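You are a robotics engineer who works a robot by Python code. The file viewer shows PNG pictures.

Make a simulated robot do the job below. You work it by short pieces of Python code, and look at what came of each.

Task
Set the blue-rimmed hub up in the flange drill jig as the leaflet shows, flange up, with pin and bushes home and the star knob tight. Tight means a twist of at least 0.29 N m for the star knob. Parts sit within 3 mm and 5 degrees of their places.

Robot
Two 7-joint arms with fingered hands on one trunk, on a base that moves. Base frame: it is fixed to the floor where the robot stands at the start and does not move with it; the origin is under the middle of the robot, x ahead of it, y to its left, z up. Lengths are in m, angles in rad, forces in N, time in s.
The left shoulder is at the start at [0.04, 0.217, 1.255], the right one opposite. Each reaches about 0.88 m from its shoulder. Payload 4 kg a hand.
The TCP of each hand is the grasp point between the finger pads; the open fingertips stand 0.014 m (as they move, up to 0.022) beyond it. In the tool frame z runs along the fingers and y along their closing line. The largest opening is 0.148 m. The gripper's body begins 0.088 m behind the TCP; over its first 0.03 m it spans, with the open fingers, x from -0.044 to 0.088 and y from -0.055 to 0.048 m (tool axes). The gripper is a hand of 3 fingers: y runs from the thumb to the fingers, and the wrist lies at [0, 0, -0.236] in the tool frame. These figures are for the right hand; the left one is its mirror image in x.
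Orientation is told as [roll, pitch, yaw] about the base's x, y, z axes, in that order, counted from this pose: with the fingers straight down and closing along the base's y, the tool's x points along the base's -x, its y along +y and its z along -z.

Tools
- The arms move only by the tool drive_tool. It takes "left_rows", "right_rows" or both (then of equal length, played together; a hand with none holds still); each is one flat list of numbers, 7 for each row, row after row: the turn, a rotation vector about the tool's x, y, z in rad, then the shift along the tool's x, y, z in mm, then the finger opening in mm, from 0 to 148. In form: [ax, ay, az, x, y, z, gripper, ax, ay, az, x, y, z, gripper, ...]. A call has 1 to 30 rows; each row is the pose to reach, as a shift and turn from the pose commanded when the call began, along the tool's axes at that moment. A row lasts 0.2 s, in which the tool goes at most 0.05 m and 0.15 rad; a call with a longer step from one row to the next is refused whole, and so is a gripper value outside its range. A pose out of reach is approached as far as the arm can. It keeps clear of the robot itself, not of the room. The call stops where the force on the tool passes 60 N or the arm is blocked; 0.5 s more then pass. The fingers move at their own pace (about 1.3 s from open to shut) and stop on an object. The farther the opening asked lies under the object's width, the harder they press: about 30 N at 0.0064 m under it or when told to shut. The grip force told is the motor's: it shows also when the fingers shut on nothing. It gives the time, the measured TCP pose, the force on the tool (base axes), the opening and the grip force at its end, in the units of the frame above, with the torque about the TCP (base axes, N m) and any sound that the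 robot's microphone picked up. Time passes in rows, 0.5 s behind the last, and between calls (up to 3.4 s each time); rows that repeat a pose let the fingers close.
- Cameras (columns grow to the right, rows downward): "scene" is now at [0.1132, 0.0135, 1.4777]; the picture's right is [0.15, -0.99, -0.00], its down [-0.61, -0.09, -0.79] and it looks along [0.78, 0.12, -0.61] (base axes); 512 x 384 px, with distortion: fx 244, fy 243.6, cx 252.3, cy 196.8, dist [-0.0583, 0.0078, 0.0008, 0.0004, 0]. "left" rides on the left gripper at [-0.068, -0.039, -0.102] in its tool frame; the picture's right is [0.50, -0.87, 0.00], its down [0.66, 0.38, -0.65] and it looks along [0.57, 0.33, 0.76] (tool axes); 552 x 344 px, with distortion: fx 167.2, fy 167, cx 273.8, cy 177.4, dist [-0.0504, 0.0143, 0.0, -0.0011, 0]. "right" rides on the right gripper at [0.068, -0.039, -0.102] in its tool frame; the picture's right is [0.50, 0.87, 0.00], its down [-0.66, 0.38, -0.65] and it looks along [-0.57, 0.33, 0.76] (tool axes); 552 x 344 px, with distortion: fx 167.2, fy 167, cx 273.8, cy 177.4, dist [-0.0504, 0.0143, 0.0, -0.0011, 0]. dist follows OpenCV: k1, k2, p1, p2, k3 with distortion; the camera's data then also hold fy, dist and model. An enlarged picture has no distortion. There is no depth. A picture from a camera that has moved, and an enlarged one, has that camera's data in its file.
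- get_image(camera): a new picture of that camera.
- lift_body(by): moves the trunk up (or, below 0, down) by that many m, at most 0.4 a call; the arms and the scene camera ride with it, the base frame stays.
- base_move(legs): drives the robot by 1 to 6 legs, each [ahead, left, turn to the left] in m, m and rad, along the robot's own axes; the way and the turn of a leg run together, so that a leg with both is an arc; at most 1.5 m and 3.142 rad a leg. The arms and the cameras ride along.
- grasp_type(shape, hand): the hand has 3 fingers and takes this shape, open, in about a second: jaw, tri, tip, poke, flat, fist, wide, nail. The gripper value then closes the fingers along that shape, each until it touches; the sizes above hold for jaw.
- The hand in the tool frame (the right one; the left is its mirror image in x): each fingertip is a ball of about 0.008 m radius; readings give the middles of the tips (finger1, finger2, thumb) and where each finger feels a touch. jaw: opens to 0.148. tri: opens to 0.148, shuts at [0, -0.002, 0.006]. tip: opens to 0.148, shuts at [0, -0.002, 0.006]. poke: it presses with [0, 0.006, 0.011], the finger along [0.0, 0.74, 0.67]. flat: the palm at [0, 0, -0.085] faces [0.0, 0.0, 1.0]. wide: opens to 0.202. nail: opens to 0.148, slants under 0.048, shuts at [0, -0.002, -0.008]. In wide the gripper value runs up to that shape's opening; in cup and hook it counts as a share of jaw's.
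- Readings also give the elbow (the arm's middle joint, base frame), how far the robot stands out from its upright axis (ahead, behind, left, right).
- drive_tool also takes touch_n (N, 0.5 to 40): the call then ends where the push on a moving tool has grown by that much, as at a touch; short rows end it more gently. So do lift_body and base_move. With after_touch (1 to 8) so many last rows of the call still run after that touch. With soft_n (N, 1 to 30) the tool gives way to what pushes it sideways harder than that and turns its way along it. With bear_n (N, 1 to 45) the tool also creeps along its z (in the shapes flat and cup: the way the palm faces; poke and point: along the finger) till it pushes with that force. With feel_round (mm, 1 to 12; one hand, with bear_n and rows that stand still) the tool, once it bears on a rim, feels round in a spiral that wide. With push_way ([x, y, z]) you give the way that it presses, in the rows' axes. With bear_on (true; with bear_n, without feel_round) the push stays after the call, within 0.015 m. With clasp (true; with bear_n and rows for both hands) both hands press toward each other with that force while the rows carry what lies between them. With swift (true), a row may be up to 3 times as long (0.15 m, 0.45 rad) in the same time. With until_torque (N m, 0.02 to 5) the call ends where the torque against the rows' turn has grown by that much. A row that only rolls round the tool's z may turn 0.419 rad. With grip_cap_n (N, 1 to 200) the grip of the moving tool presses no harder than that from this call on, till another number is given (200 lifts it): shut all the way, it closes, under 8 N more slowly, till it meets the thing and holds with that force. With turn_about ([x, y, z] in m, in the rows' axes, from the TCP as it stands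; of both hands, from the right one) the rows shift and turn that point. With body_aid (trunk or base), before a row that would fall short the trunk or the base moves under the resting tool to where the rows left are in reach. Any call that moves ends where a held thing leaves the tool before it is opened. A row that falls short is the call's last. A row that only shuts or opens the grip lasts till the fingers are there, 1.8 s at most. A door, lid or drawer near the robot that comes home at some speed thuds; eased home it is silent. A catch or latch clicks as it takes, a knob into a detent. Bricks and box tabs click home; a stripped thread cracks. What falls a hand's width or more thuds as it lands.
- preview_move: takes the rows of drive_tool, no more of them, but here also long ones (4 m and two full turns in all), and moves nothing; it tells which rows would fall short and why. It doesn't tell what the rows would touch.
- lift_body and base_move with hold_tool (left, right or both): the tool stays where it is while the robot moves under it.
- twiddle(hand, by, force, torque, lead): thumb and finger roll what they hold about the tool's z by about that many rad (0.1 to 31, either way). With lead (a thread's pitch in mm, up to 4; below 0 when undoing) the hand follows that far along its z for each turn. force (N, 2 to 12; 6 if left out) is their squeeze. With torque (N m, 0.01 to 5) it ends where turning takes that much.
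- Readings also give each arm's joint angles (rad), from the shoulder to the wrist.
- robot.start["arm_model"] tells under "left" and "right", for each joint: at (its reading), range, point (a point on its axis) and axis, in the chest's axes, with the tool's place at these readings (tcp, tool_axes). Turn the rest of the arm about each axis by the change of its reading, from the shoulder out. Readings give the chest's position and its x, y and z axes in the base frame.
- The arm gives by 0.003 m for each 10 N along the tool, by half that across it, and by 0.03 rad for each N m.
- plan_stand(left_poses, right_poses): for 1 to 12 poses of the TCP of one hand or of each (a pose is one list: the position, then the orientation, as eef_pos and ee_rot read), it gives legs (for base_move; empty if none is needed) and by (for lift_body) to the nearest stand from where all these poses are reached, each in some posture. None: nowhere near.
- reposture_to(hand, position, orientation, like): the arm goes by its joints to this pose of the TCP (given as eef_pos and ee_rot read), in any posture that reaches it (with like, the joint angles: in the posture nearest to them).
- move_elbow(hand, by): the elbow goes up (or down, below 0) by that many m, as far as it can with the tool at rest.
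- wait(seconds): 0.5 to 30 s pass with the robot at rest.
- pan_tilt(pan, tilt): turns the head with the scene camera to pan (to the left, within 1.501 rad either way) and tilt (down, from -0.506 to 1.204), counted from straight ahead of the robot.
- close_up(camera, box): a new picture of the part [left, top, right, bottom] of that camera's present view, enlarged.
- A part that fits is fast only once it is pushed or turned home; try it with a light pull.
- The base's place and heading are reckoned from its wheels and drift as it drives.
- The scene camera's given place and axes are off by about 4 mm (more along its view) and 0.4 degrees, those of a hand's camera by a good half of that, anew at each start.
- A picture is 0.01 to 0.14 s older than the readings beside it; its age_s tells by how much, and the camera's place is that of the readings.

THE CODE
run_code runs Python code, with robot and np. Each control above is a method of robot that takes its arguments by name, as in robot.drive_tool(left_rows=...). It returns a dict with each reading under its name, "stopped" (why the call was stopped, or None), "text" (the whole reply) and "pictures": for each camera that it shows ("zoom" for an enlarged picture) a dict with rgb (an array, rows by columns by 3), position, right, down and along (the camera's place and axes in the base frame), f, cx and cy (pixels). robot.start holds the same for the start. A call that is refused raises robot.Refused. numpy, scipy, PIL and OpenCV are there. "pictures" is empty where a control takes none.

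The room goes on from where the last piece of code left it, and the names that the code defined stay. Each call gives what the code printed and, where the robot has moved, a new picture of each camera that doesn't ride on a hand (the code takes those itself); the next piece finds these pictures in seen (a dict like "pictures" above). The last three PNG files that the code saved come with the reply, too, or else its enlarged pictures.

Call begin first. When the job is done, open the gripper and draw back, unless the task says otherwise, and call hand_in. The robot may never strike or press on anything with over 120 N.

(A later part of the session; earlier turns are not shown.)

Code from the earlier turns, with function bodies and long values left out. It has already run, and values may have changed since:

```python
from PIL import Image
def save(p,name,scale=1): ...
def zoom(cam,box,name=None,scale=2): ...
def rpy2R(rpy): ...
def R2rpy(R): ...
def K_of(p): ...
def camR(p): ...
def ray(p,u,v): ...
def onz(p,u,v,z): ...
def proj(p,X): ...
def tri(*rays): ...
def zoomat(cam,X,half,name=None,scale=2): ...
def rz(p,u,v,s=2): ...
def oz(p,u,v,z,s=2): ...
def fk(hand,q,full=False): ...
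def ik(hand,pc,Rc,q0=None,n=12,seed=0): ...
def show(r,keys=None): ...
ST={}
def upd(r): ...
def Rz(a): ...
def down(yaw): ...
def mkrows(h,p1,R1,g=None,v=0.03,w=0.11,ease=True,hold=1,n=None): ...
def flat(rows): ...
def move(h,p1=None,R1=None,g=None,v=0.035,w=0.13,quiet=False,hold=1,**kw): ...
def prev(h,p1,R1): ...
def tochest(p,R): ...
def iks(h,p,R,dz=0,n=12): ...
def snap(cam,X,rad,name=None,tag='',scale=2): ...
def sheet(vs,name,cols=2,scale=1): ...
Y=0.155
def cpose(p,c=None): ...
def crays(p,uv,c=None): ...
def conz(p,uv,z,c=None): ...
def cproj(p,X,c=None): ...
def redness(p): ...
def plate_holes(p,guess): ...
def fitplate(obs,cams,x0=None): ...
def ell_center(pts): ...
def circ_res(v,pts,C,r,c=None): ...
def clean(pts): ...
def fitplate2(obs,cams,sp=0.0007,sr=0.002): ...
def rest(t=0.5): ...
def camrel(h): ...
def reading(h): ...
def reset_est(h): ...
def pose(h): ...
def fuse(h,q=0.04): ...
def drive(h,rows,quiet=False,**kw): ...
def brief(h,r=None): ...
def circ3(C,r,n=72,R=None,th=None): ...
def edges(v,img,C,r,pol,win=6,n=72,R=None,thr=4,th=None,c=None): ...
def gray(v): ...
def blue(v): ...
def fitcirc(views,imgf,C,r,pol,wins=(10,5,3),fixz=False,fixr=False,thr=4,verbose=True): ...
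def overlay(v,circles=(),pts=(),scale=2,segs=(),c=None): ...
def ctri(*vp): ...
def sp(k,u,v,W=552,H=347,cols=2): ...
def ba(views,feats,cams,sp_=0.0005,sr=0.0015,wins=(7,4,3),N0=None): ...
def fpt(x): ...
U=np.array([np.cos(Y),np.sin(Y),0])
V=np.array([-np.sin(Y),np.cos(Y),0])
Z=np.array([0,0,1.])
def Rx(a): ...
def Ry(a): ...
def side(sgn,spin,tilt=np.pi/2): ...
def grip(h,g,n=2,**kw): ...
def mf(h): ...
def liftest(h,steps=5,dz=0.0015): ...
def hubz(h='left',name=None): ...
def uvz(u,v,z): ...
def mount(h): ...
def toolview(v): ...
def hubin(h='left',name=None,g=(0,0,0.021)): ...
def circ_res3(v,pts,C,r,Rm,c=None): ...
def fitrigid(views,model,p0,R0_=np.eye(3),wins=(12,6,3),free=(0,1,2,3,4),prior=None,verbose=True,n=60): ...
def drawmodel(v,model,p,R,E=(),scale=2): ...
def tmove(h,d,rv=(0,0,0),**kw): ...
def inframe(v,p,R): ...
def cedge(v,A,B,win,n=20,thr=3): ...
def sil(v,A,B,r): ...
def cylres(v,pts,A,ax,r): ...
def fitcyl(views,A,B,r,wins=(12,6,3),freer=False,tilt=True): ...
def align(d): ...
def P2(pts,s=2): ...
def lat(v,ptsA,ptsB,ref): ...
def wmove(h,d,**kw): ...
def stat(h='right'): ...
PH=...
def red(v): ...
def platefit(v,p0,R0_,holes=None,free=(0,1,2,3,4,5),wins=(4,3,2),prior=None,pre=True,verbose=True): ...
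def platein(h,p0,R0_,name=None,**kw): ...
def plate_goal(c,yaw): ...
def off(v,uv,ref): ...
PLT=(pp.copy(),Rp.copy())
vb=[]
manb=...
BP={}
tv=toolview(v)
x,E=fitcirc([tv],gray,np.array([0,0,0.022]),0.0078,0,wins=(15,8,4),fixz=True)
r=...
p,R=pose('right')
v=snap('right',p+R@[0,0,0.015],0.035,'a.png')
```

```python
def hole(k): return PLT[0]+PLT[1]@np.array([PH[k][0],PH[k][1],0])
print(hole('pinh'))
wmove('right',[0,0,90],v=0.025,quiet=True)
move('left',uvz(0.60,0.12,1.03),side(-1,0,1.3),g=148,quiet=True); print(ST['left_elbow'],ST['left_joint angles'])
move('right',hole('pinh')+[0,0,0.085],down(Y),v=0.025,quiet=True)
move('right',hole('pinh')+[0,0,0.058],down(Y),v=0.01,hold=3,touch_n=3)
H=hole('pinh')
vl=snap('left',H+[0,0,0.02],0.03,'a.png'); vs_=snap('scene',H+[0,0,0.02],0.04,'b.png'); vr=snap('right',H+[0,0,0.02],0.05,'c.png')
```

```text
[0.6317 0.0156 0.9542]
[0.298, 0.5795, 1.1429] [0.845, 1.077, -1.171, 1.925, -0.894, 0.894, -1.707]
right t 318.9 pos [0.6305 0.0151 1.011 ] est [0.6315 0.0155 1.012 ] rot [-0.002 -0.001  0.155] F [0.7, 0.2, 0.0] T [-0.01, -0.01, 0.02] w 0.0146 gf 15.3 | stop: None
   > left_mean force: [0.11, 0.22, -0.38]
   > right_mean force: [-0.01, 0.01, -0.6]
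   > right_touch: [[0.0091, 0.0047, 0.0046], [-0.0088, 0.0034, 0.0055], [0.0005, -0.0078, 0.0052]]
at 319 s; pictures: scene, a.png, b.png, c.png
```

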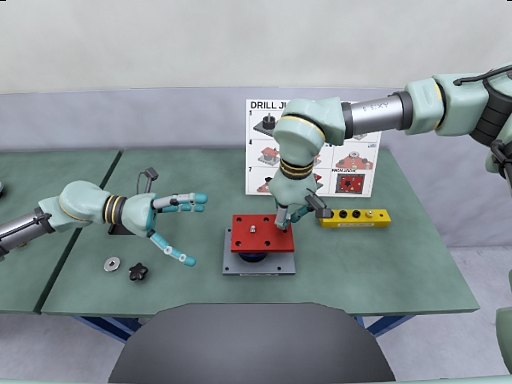

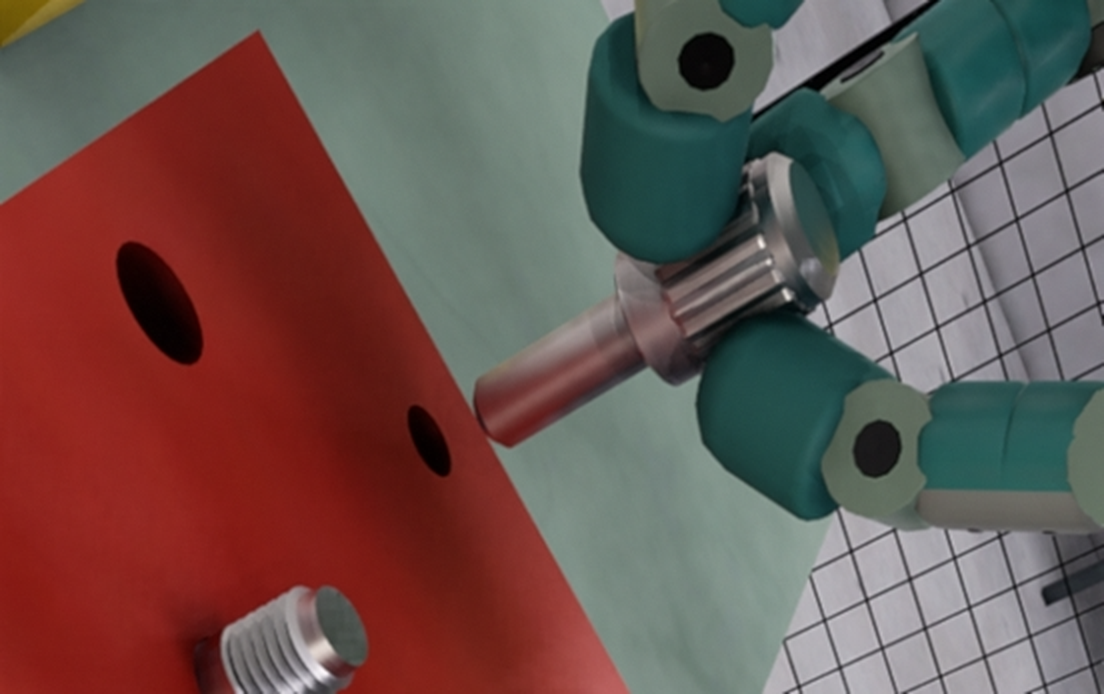

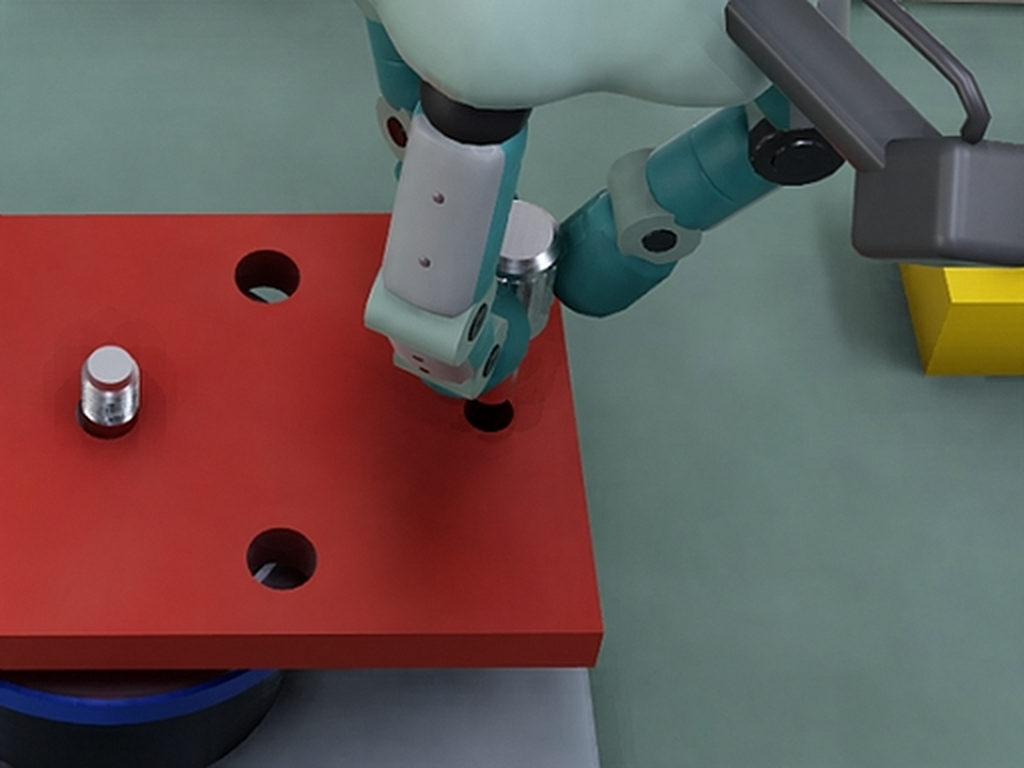

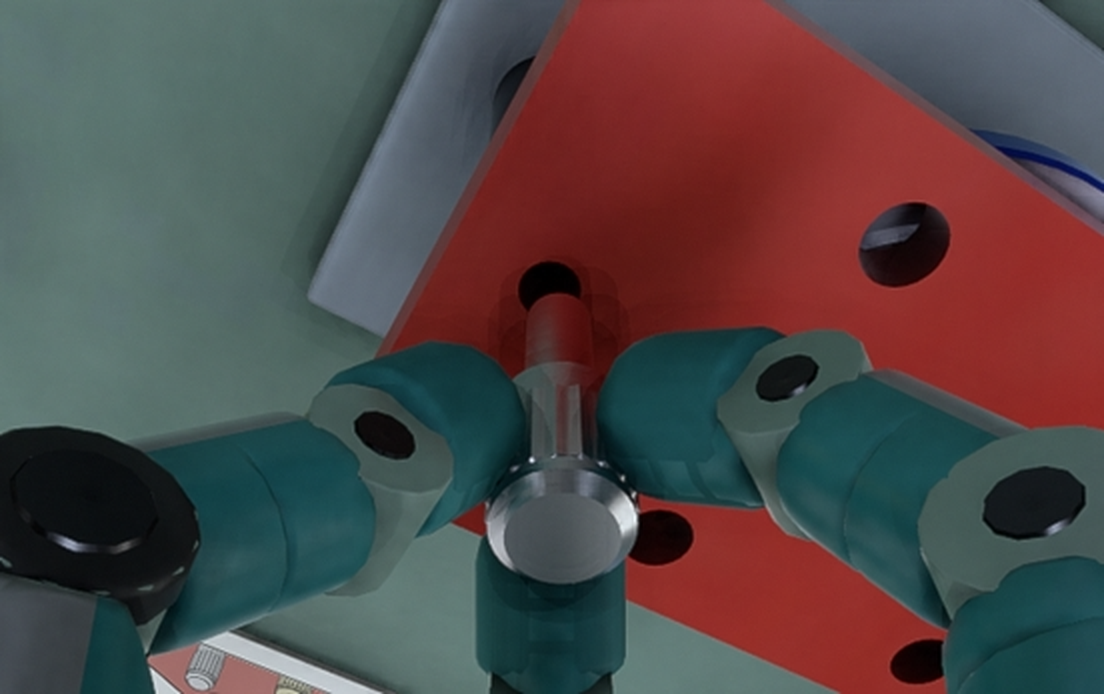

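```python
def offn(v,uv,ref):
    o,d=crays(v,P2([uv])); d=d[0]; n=np.array([-d[1],d[0]]); n/=np.linalg.norm(n)
    return float((o[:2]-np.array(ref[:2]))@n*1000), np.array([n@U[:2],n@V[:2]])
def reloff(items,ref):
    A=[];b=[]
    for v,part,hol in items:
        a,n=offn(v,part,ref); h,n2=offn(v,hol,ref); A.append(n); b.append(a-h); print(v['cam'],'n',n.round(2),'part-hole',round(a-h,2))
    x=np.linalg.lstsq(np.array(A),np.array(b),rcond=None)[0]; print('offset u,v',x.round(2)); return x
d1=reloff([(vl,(496,413),(430,440)),(vr,(559,320),(549.5,286))],H)
d2=reloff([(vl,(816,222),(430,440)),(vr,(563,535),(549.5,286))],H)
```

```text
left n [ 0.99 -0.15] part-hole -1.49
right n [-0.53  0.85] part-hole 1.42
offset u,v [-1.38  0.82]
left n [ 0.99 -0.16] part-hole -1.88
right n [-0.53  0.85] part-hole 1.26
offset u,v [-1.85  0.34]
at 319 s; pictures: none, as the robot has not moved
```

```python
wmove('right',[1.45,-0.75,-7],v=0.003,hold=3,touch_n=3)
vl=snap('left',H+[0,0,0.02],0.03,'a.png'); vr=snap('right',H+[0,0,0.01],0.025,'c.png')
```

```text
right t 320.5 pos [0.6336 0.0158 1.0064] est [0.6331 0.0151 1.0053] rot [-0.002 -0.001  0.155] F [-0.2, 0.0, -0.8] T [0.0, 0.03, -0.01] w 0.0139 gf 15.5 | stop: None
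   > left_mean force: [-0.39, 0.06, -0.09]
   > right_mean force: [-0.27, -0.27, -0.63]
   > right_touch: [[0.0095, 0.0046, 0.0052], [-0.0084, 0.0039, 0.0071], [0.0013, -0.008, 0.0048]]
at 321 s; pictures: scene, a.png, c.png
```

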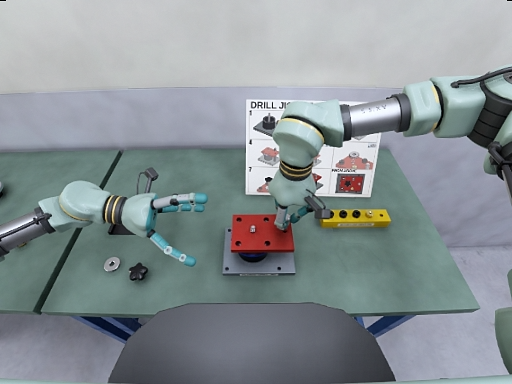

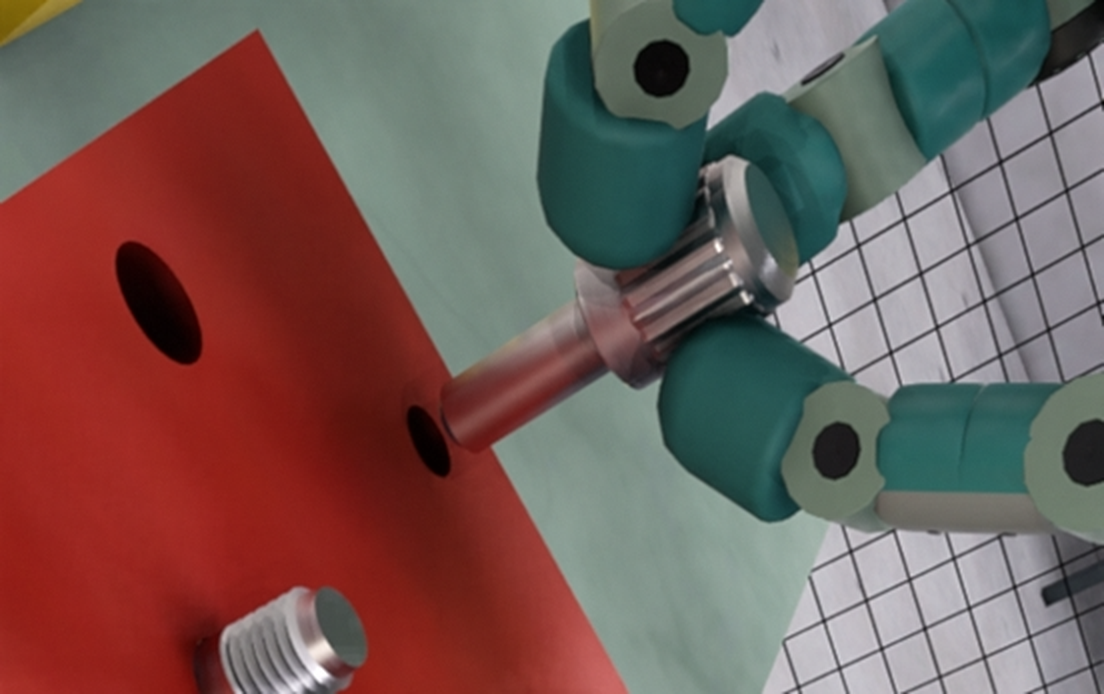

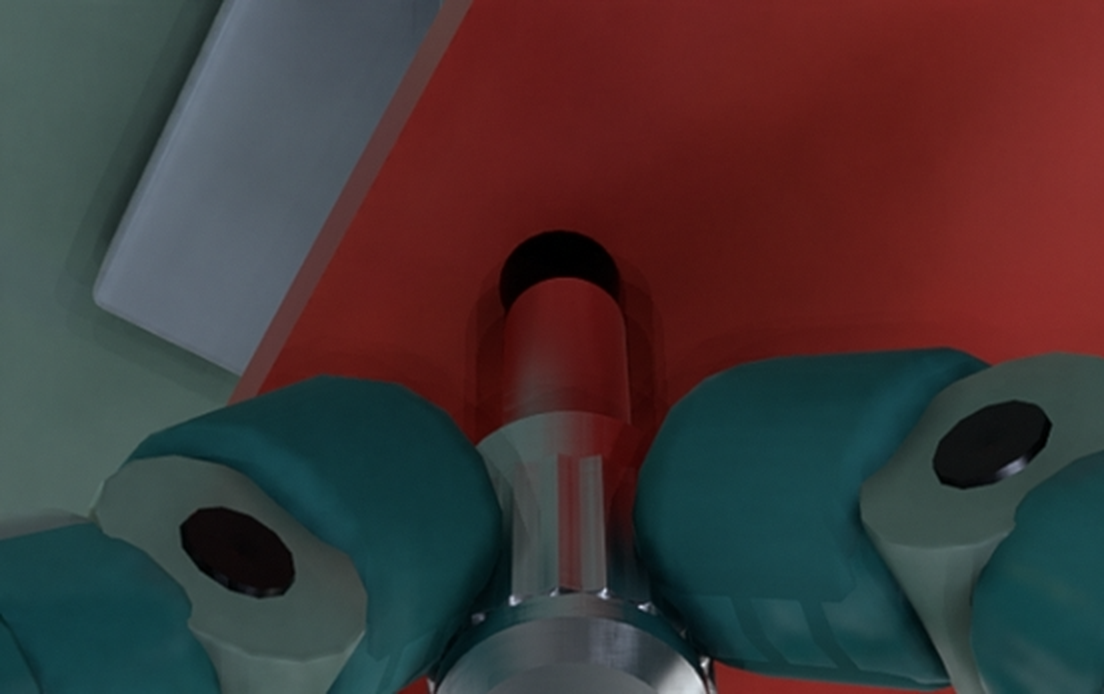

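```python
d1=reloff([(vl,(464.5,418.5),(429,441)),(vr,(565,330),(561,281))],H)
r=wmove('right',[-d1[0],-d1[1],-2],v=0.002,hold=1,touch_n=5,quiet=True)
r=wmove('right',[0,0,-36],v=0.002,hold=2,touch_n=6)
vl=snap('left',H+[0,0,0.02],0.03,'a.png'); vr=snap('right',H+[0,0,0.01],0.04,'c.png')
```

```text
left n [ 0.99 -0.15] part-hole 0.08
right n [-0.53  0.85] part-hole 0.25
offset u,v [0.14 0.38]
right t 326.6 pos [0.6334 0.0139 0.9726] est [0.6334 0.0139 0.9726] rot [-0.002 -0.001  0.155] F [-0.4, 0.0, 2.6] T [0.04, -0.05, 0.02] w 0.0138 gf 15.0 | stop: stopped in row 23 (right hand): the force on the tool changed by as much as was asked; the commanded pose now lies on the row's line, as far along as the tool got
   > right_touch: [[0.0088, 0.0044, 0.0053], [-0.0081, 0.0043, 0.0058], [0.001, -0.0079, 0.0047]]
   > stopped in row 23 (right hand): the force on the tool changed by as much as was asked; the commanded pose now lies on the row's line, as far along as the tool got
at 327 s; pictures: scene, a.png, c.png
```

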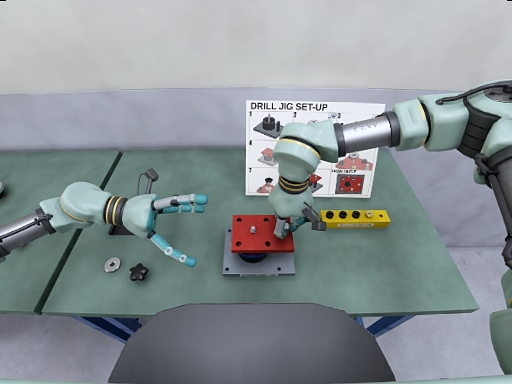

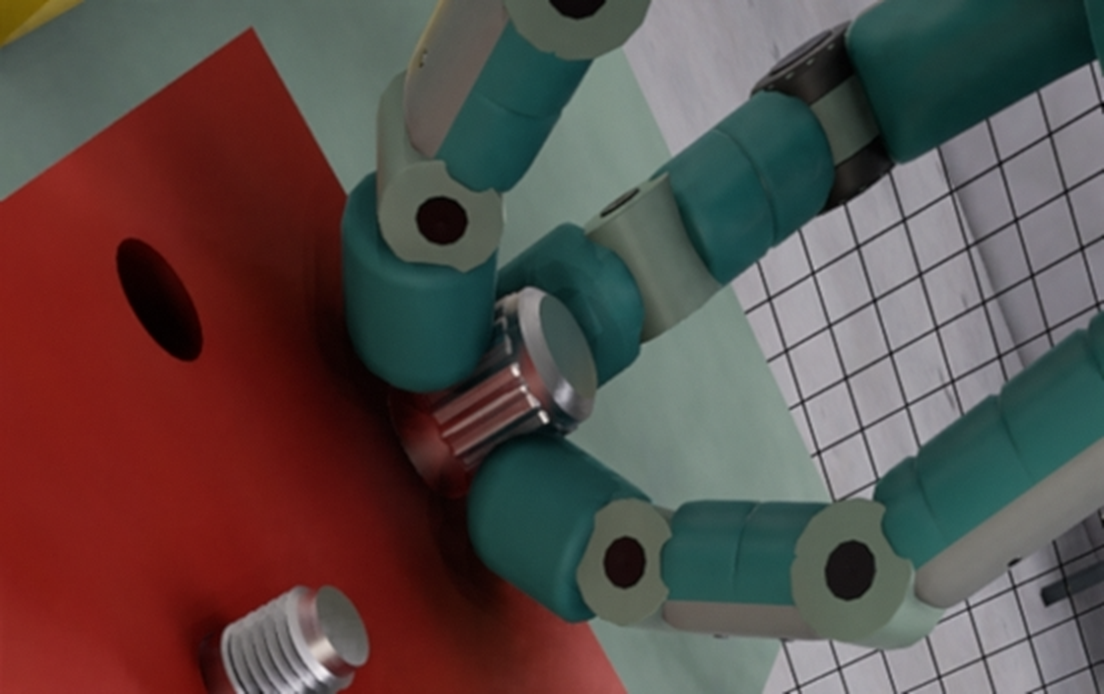

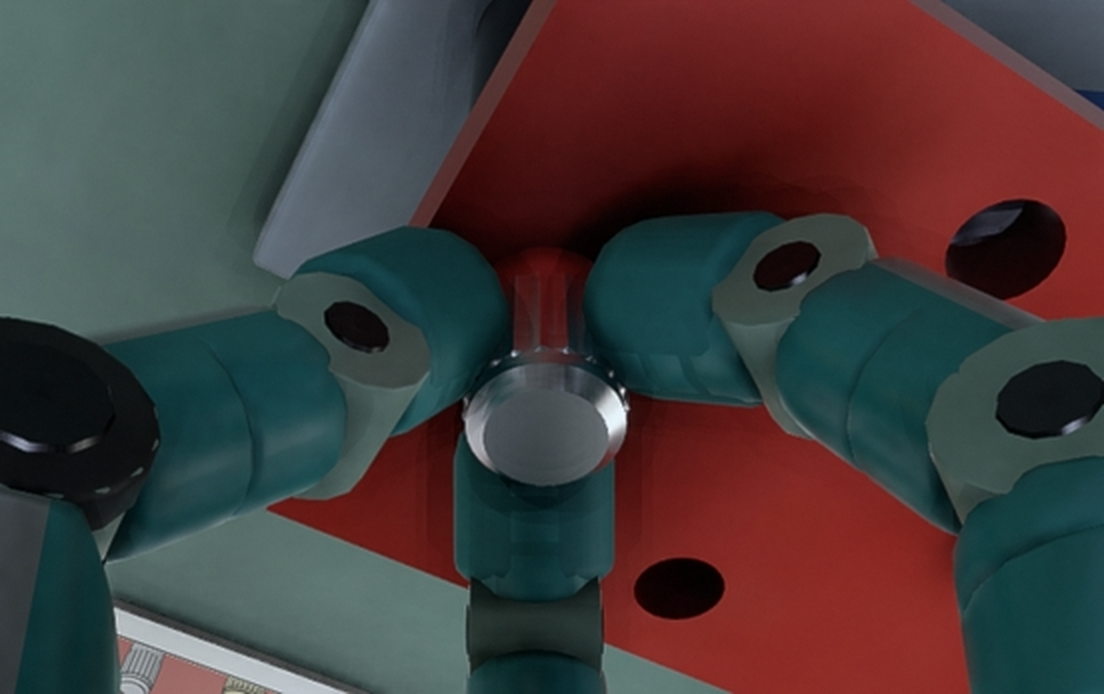

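```python
grip('right',36,3,quiet=True)
wmove('right',[0,0,50],v=0.012,quiet=True)
vl=snap('left',H+[0,0,0.01],0.03,'a.png')
def goto_bush(k,yaw=Y):
    p,R=pose('right')
    if p[2]<1.0: wmove('right',[0,0,(1.02-p[2])*1000],v=0.025,quiet=True)
    move('right',BP[k]+[0,0,0.12],down(yaw),g=32,quiet=True)
    move('right',BP[k]+[0,0,0.022],down(yaw),v=0.02,hold=3,quiet=True)
    v=snap('right',BP[k],0.03); tv=toolview(v)
    return tv
tv=goto_bush('brass')
x,E=fitcirc([tv],gray,np.array([0,0,0.022]),0.0105,0,wins=(15,8,4),fixz=True)
Image.fromarray(overlay(tv,[x,[0,0,0.022,0.003]],E)).save('b.png')
```

```text
tips [[0.0229, 0.0134, 0.0065], [-0.0227, 0.0131, 0.006], [0.0006, -0.026, 0.0063]]
circle [ 0.0007 -0.0014  0.022   0.0108] n [71] med 0.46
at 336 s; pictures: scene, a.png, b.png
```

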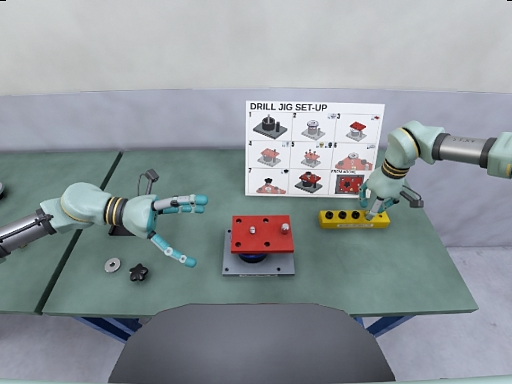

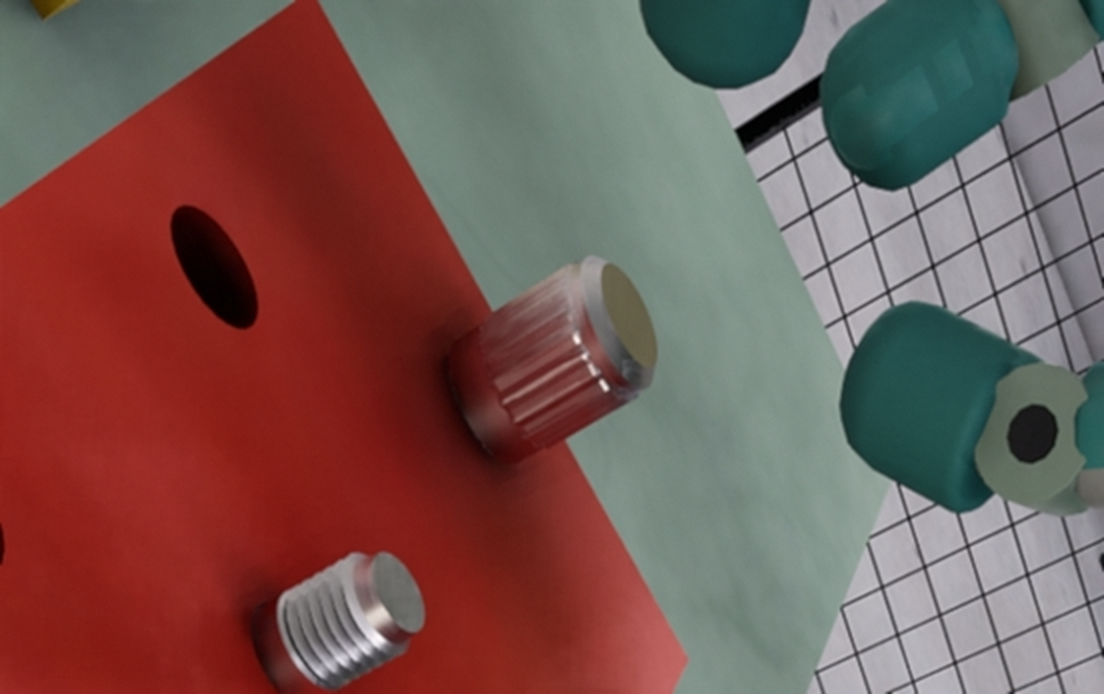

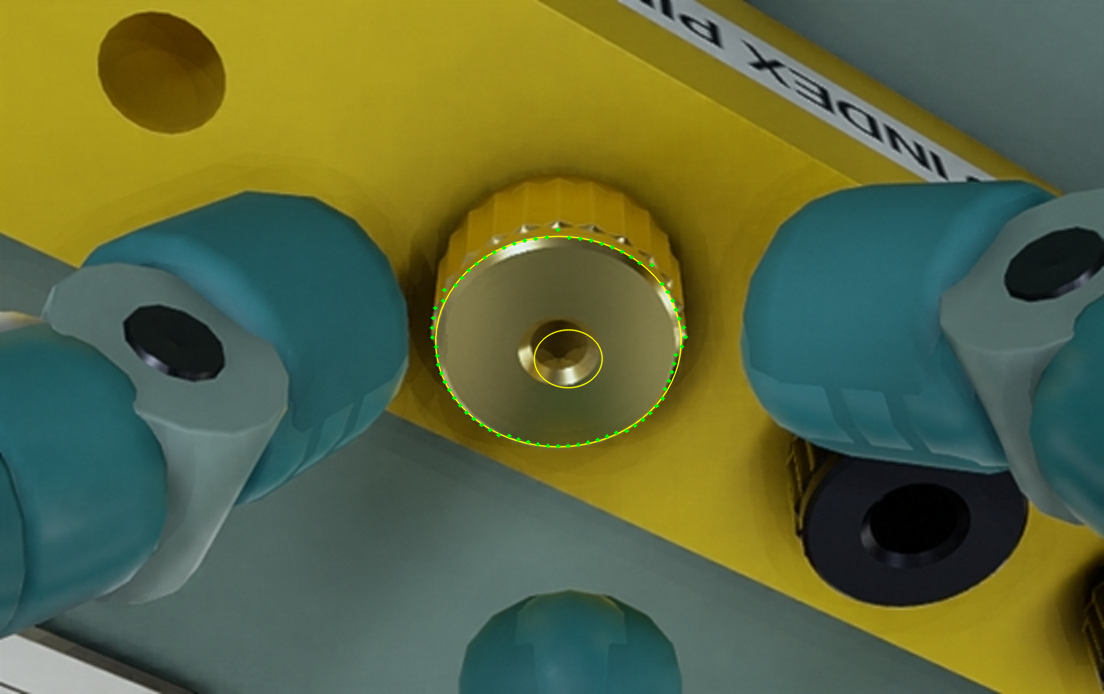

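```python
tmove('right',[-0.2,-1.3,14],v=0.005,touch_n=3,quiet=True)
r=tmove('right',[0,0,10],v=0.001,touch_n=2)
v=snap('right',BP['brass'],0.03,'a.png'); snap('scene',BP['brass'],0.04,'b.png');
```

```text
right t 339.4 pos [ 0.7733 -0.2377  0.8976] est [ 0.7733 -0.2377  0.8976] rot [-0.001  0.001  0.156] F [0.0, -0.4, 1.9] T [0.0, 0.03, 0.01] w 0.0318 gf 0.1 | stop: stopped in row 11 (right hand): the force on the tool changed by as much as was asked; the commanded pose now lies on the row's line, as far along as the tool got
   > right_touch: [[0.0195, 0.0135, 0.0151], -, [-0.0008, -0.0262, 0.0143]]
   > stopped in row 11 (right hand): the force on the tool changed by as much as was asked; the commanded pose now lies on the row's line, as far along as the tool got
at 339 s; pictures: scene, a.png, b.png
```

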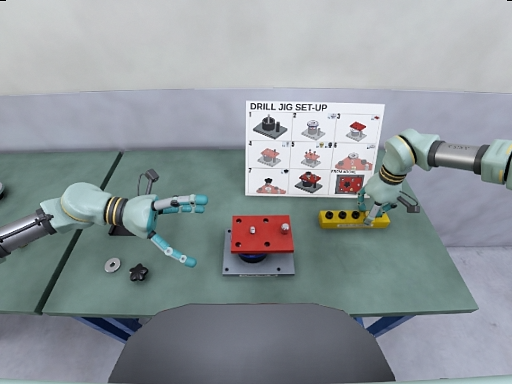

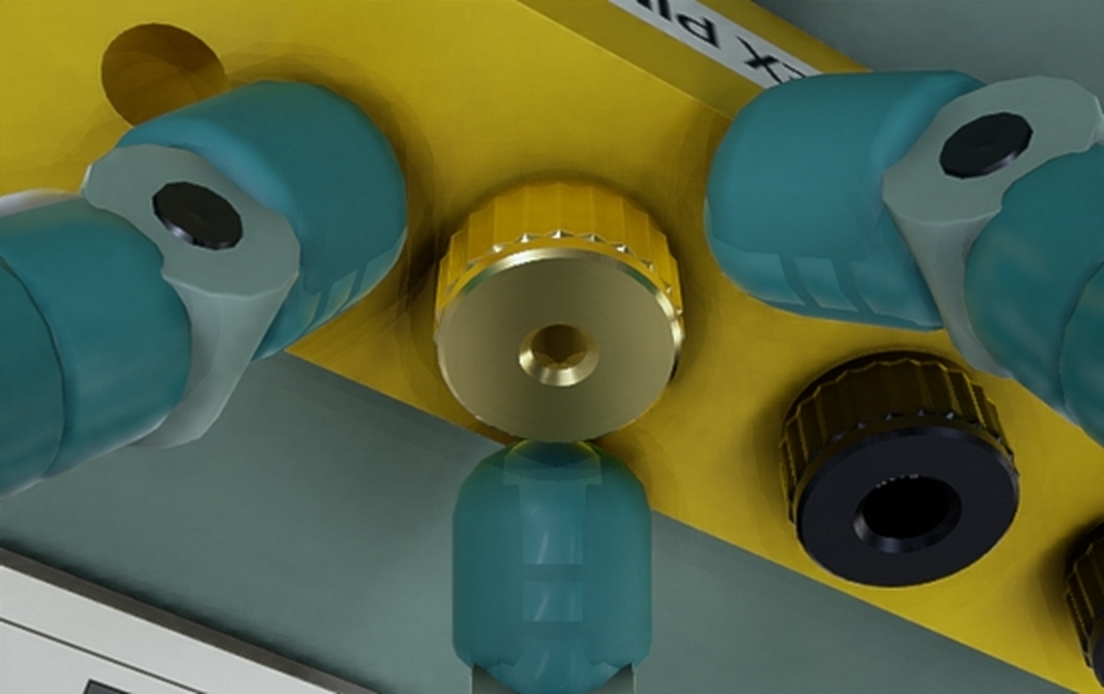

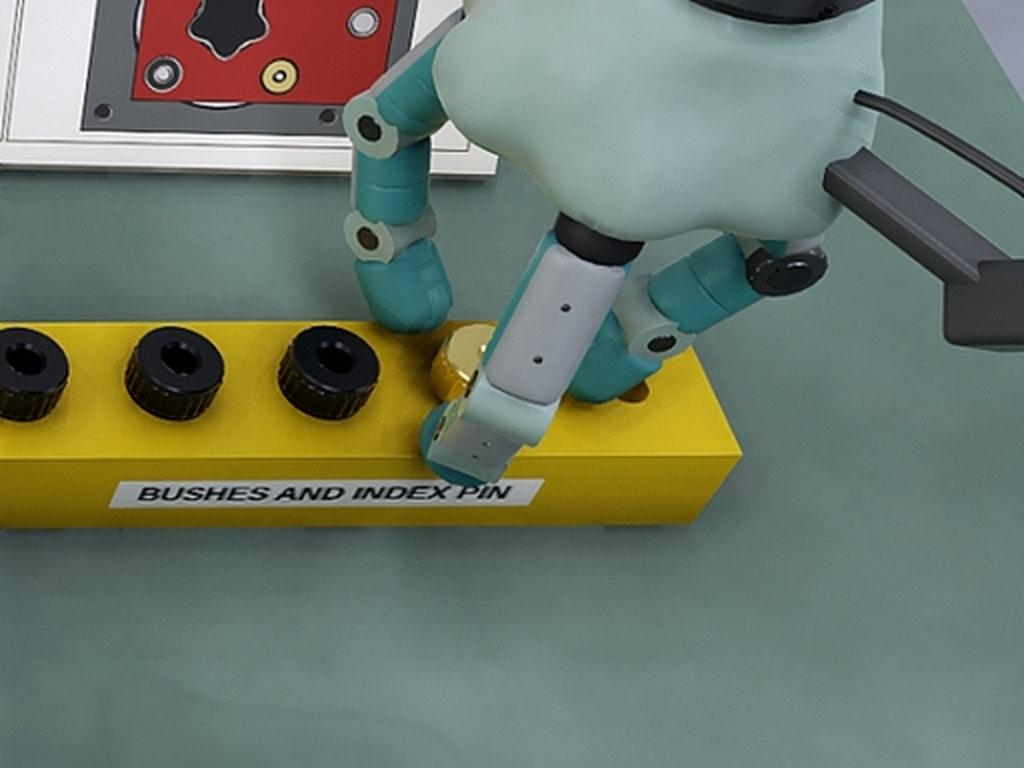

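```python
def take_bush():
    tmove('right',[0,0,-0.6],quiet=True)
    grip('right',0,5,grip_cap_n=12)
    r=wmove('right',[0,0,12],v=0.003,touch_n=10,hold=1,quiet=True)
    if not r['stopped']: r=wmove('right',[0,0,23],v=0.006,touch_n=10,hold=2)
    return r
r=take_bush()
p,R=pose('right')
v=snap('right',p+R@[0,0,0.015],0.035,'a.png'); snap('scene',p-[0,0,0.02],0.06,'b.png');
```

```text
right t 341.1 pos [ 0.773  -0.2379  0.8973] est [ 0.7732 -0.2378  0.8977] rot [-0.001  0.     0.156] F [0.2, -0.5, 0.3] T [0.01, 0.0, -0.02] w 0.0179 gf 11.6 | stop: None
   > left_mean force: [-0.17, 0.01, 0.24]
   > right_mean force: [-0.13, -0.24, 1.51]
   > right_touch: [[0.0107, 0.0065, 0.005], [-0.0091, 0.0056, 0.0052], [0.0016, -0.0114, 0.0057]]
   tips [[0.0153, 0.0092, 0.0043], [-0.0138, 0.0075, 0.005], [0.0001, -0.0161, 0.0059]]
right t 344.5 pos [ 0.7718 -0.2374  0.9317] est [ 0.7727 -0.2376  0.9325] rot [0.    0.    0.156] F [-0.2, 0.5, -1.3] T [0.01, -0.03, -0.05] w 0.0179 gf 11.8 | stop: None
   > left_mean force: [-0.06, -0.42, 0.14]
   > right_mean force: [0.3, -0.11, -0.61]
   > right_touch: [[0.01, 0.0064, 0.0042], [-0.0087, 0.0047, 0.0043], [0.0011, -0.0102, 0.0055]]
at 345 s; pictures: scene, a.png, b.png
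```

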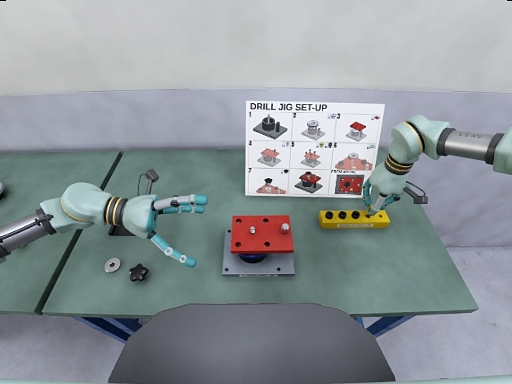

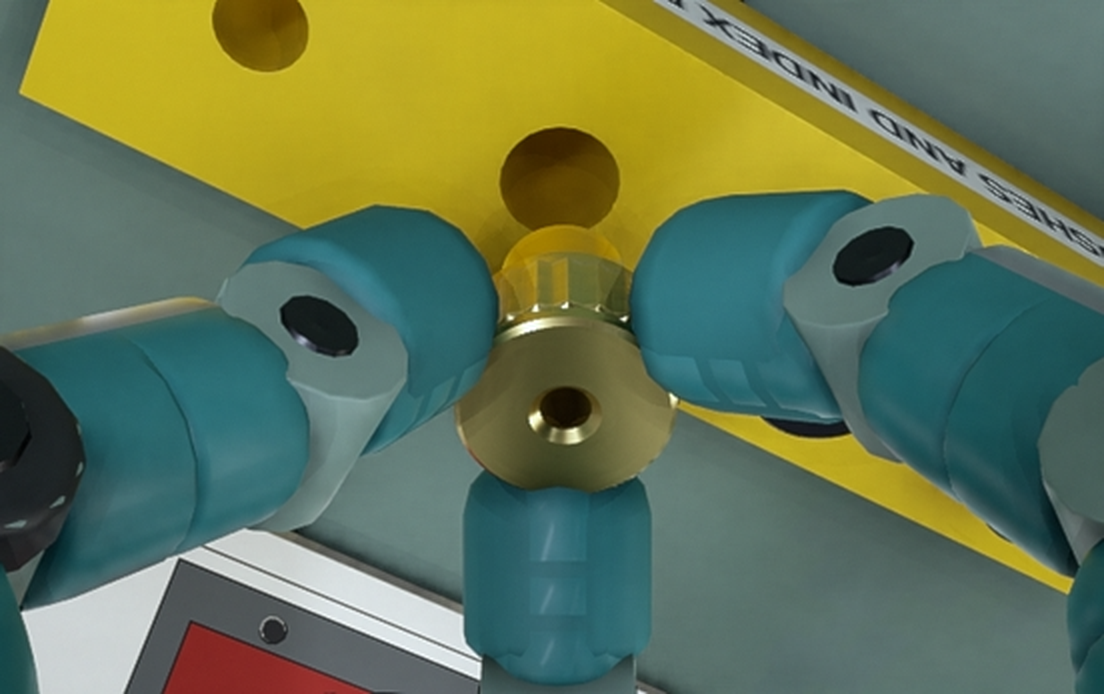

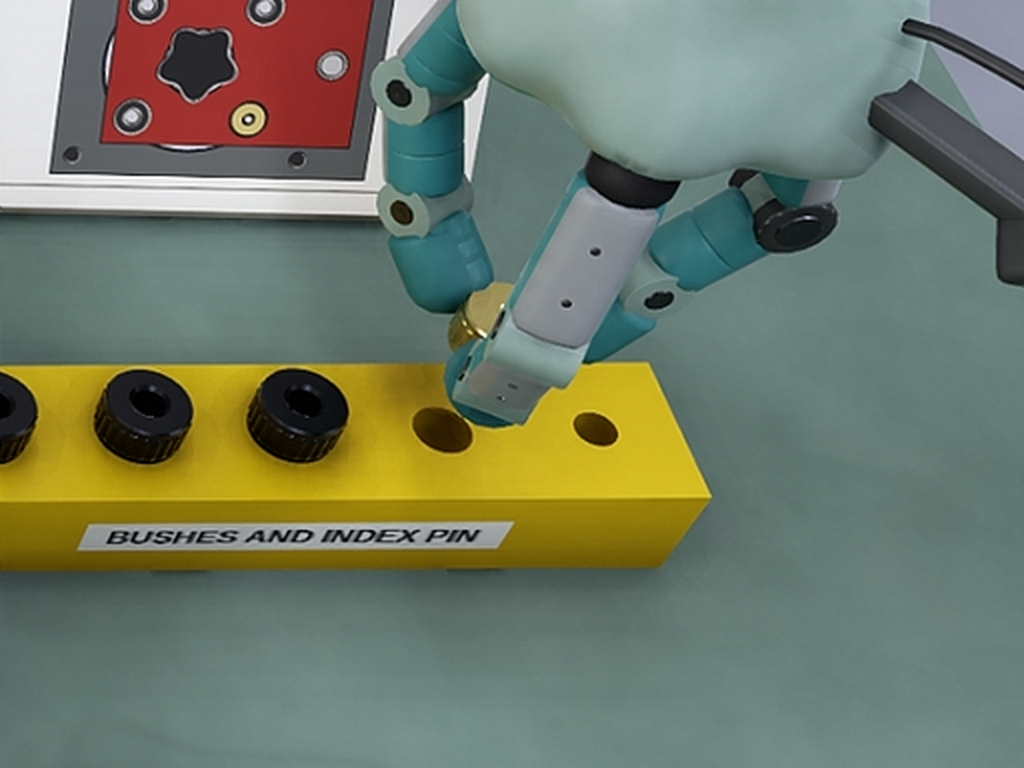

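```python
ROFF=np.array([0.0017,-0.0012,0])   # right arm vs left-camera frame, from the pin
def over_hole(k,dyaw,z=0.033):
    H=hole(k)
    p,R=pose('right'); wmove('right',[0,0,(1.035-p[2])*1000],v=0.025,quiet=True)
    move('right',H+ROFF+[0,0,0.08],down(Y+dyaw),v=0.03,quiet=True)
    r=move('right',H+ROFF+[0,0,z],down(Y+dyaw),v=0.01,hold=3,touch_n=3)
    return H
def look2(H):
    return snap('left',H+[0,0,0.012],0.025,'a.png'),snap('right',H+[0,0,0.012],0.025,'b.png')
move('left',uvz(0.58,0.16,1.01),side(-1,0,1.4),quiet=True); print(ST['left_elbow'])
H=over_hole('FR',-0.2)
vl,vr=look2(H)
```

```text
[0.2665, 0.5831, 1.1336]
right t 354.1 pos [0.5921 0.0548 0.9876] est [0.5921 0.0539 0.9874] rot [-0.002  0.002 -0.046] F [-0.4, -0.4, -0.5] T [-0.02, -0.02, -0.01] w 0.0183 gf 12.1 | stop: None
   > left_mean force: [0.19, -0.15, 0.02]
   > right_mean force: [0.06, 0.11, -0.3]
   > right_touch: [[0.0097, 0.005, 0.0051], [-0.0089, 0.0047, 0.0047], [0.001, -0.0105, 0.0058]]
at 354 s; pictures: scene, a.png, b.png
```

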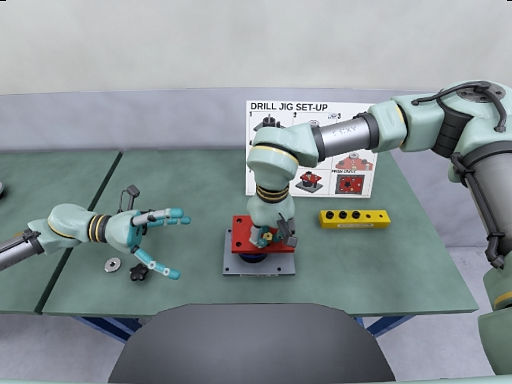

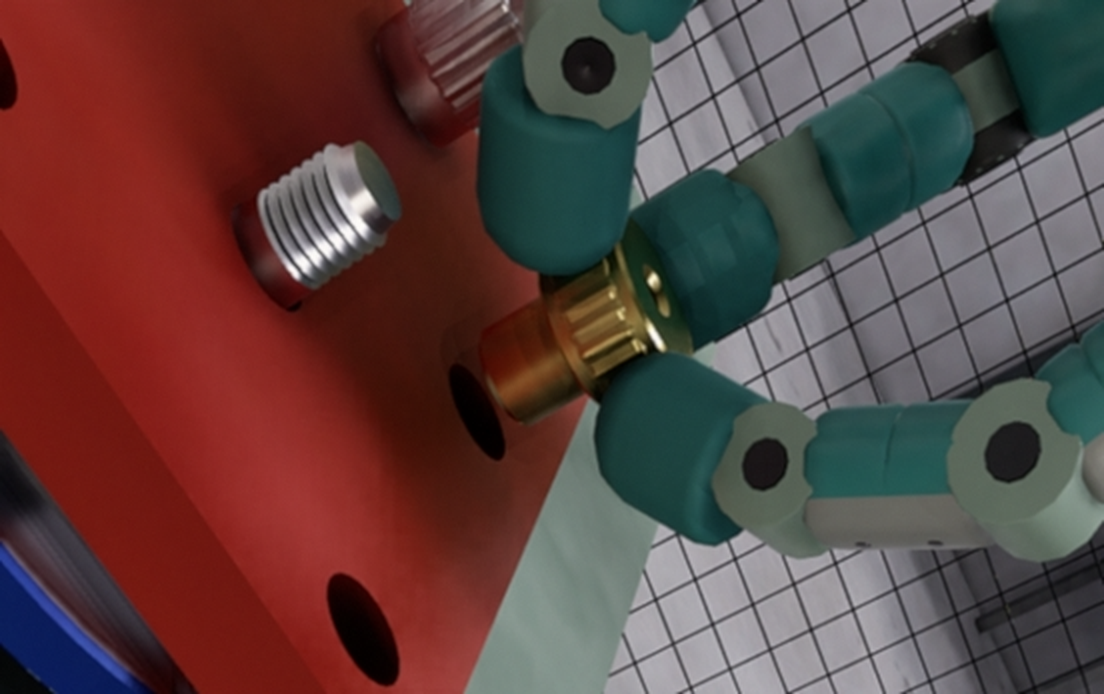

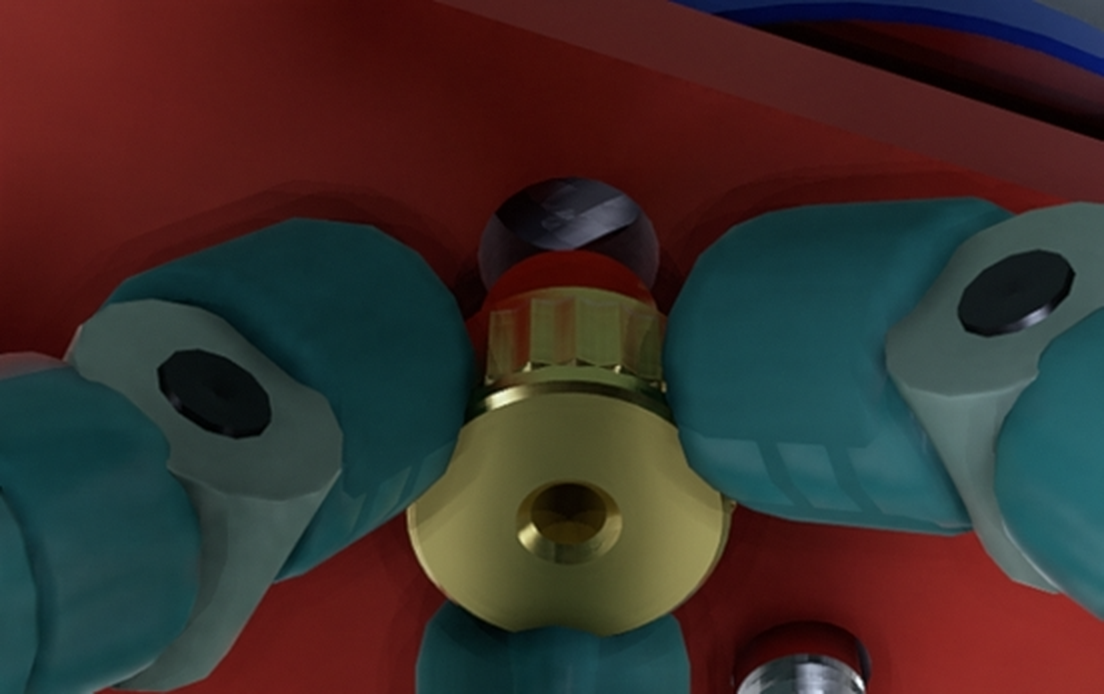

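```python
d1=reloff([(vl,(507,379),(477,412)),(vr,(569,320),(569.5,255))],H)
d2=reloff([(vl,(657,291),(477,412)),(vr,(569.5,522),(569.5,255))],H)
def insert(d,depth=22):
    r=wmove('right',[-d[0],-d[1],-2],v=0.002,hold=2,touch_n=4,quiet=True)
    r=wmove('right',[0,0,-depth],v=0.0015,hold=2,touch_n=5)
    return r
r=insert(d1)
vl,vr=look2(H)
```

```text
left n [ 0.98 -0.19] part-hole 1.73
right n [-0.34  0.94] part-hole -0.15
offset u,v [1.86 0.53]
left n [ 0.98 -0.19] part-hole 1.53
right n [-0.34  0.94] part-hole -0.4
offset u,v [1.6  0.16]
right t 359.2 pos [0.5903 0.0538 0.9683] est [0.5903 0.0538 0.9683] rot [-0.004  0.001 -0.043] F [0.6, -0.2, 1.4] T [-0.04, -0.03, 0.0] w 0.0188 gf 11.9 | stop: stopped in row 18 (right hand): the force on the tool changed by as much as was asked; the commanded pose now lies on the row's line, as far along as the tool got
   > right_touch: [[0.0101, 0.0063, 0.005], [-0.0096, 0.0047, 0.0055], [0.0009, -0.0112, 0.0045]]
   > stopped in row 18 (right hand): the force on the tool changed by as much as was asked; the commanded pose now lies on the row's line, as far along as the tool got
at 359 s; pictures: scene, a.png, b.png
```

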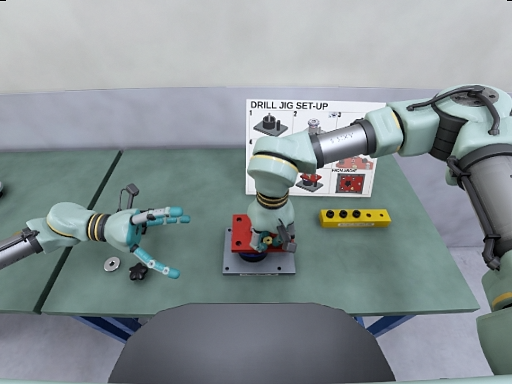

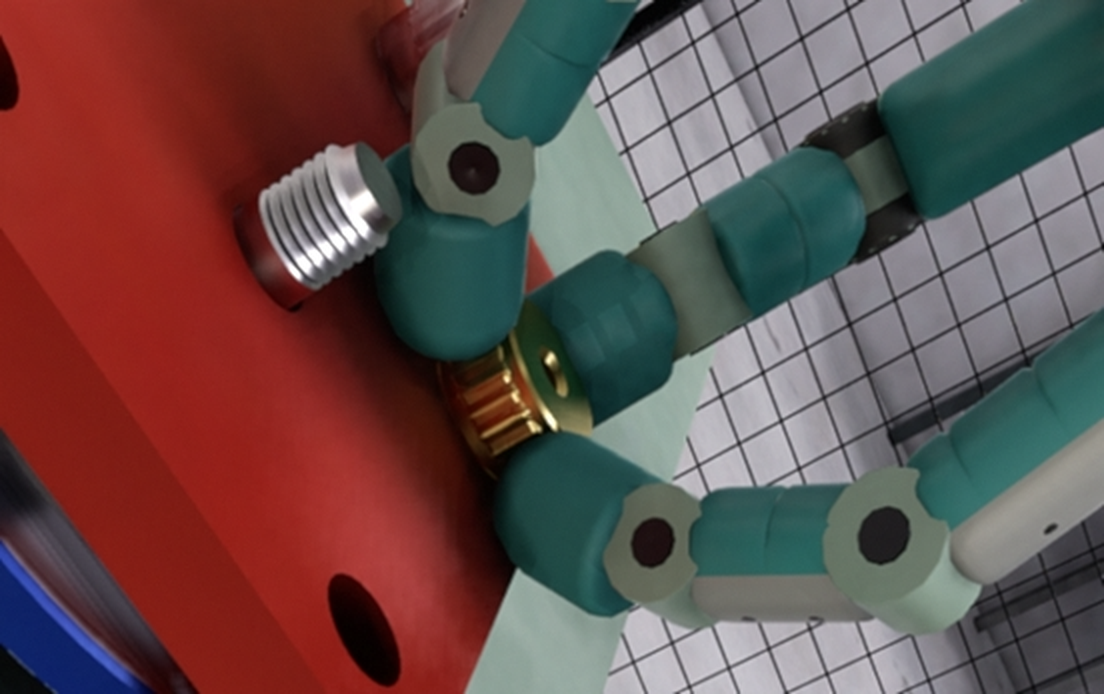

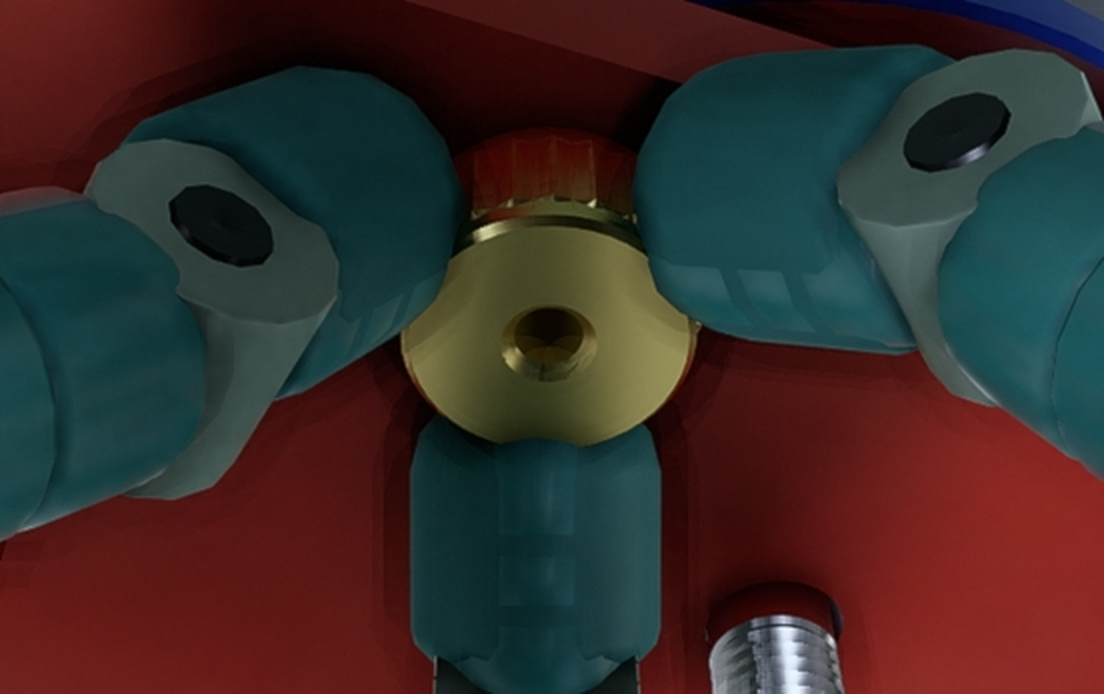

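```python
def release():
    wmove('right',[0,0,0.3],quiet=True,hold=0)
    grip('right',29,3,quiet=True)
    wmove('right',[0,0,40],v=0.008,quiet=True,touch_n=4)
release()
vl=snap('left',H+[0,0,0.01],0.03,'a.png')
tv=goto_bush('b3')
def bushfit(tv,name='b.png'):
    x,E=fitcirc([tv],gray,np.array([0,0,0.022]),0.0108,1,wins=(15,8,4),fixz=True,thr=5)
    Image.fromarray(overlay(tv,[x,[0,0,0.022,0.003]],E)).save(name); return x
x=bushfit(tv)
```

```text
tips [[0.0193, 0.0104, 0.0067], [-0.0196, 0.0108, 0.0061], [-0.0001, -0.0222, 0.0061]]
circle [-0.0011  0.0015  0.022   0.0109] n [59] med 0.24
at 369 s; pictures: scene, a.png, b.png
```

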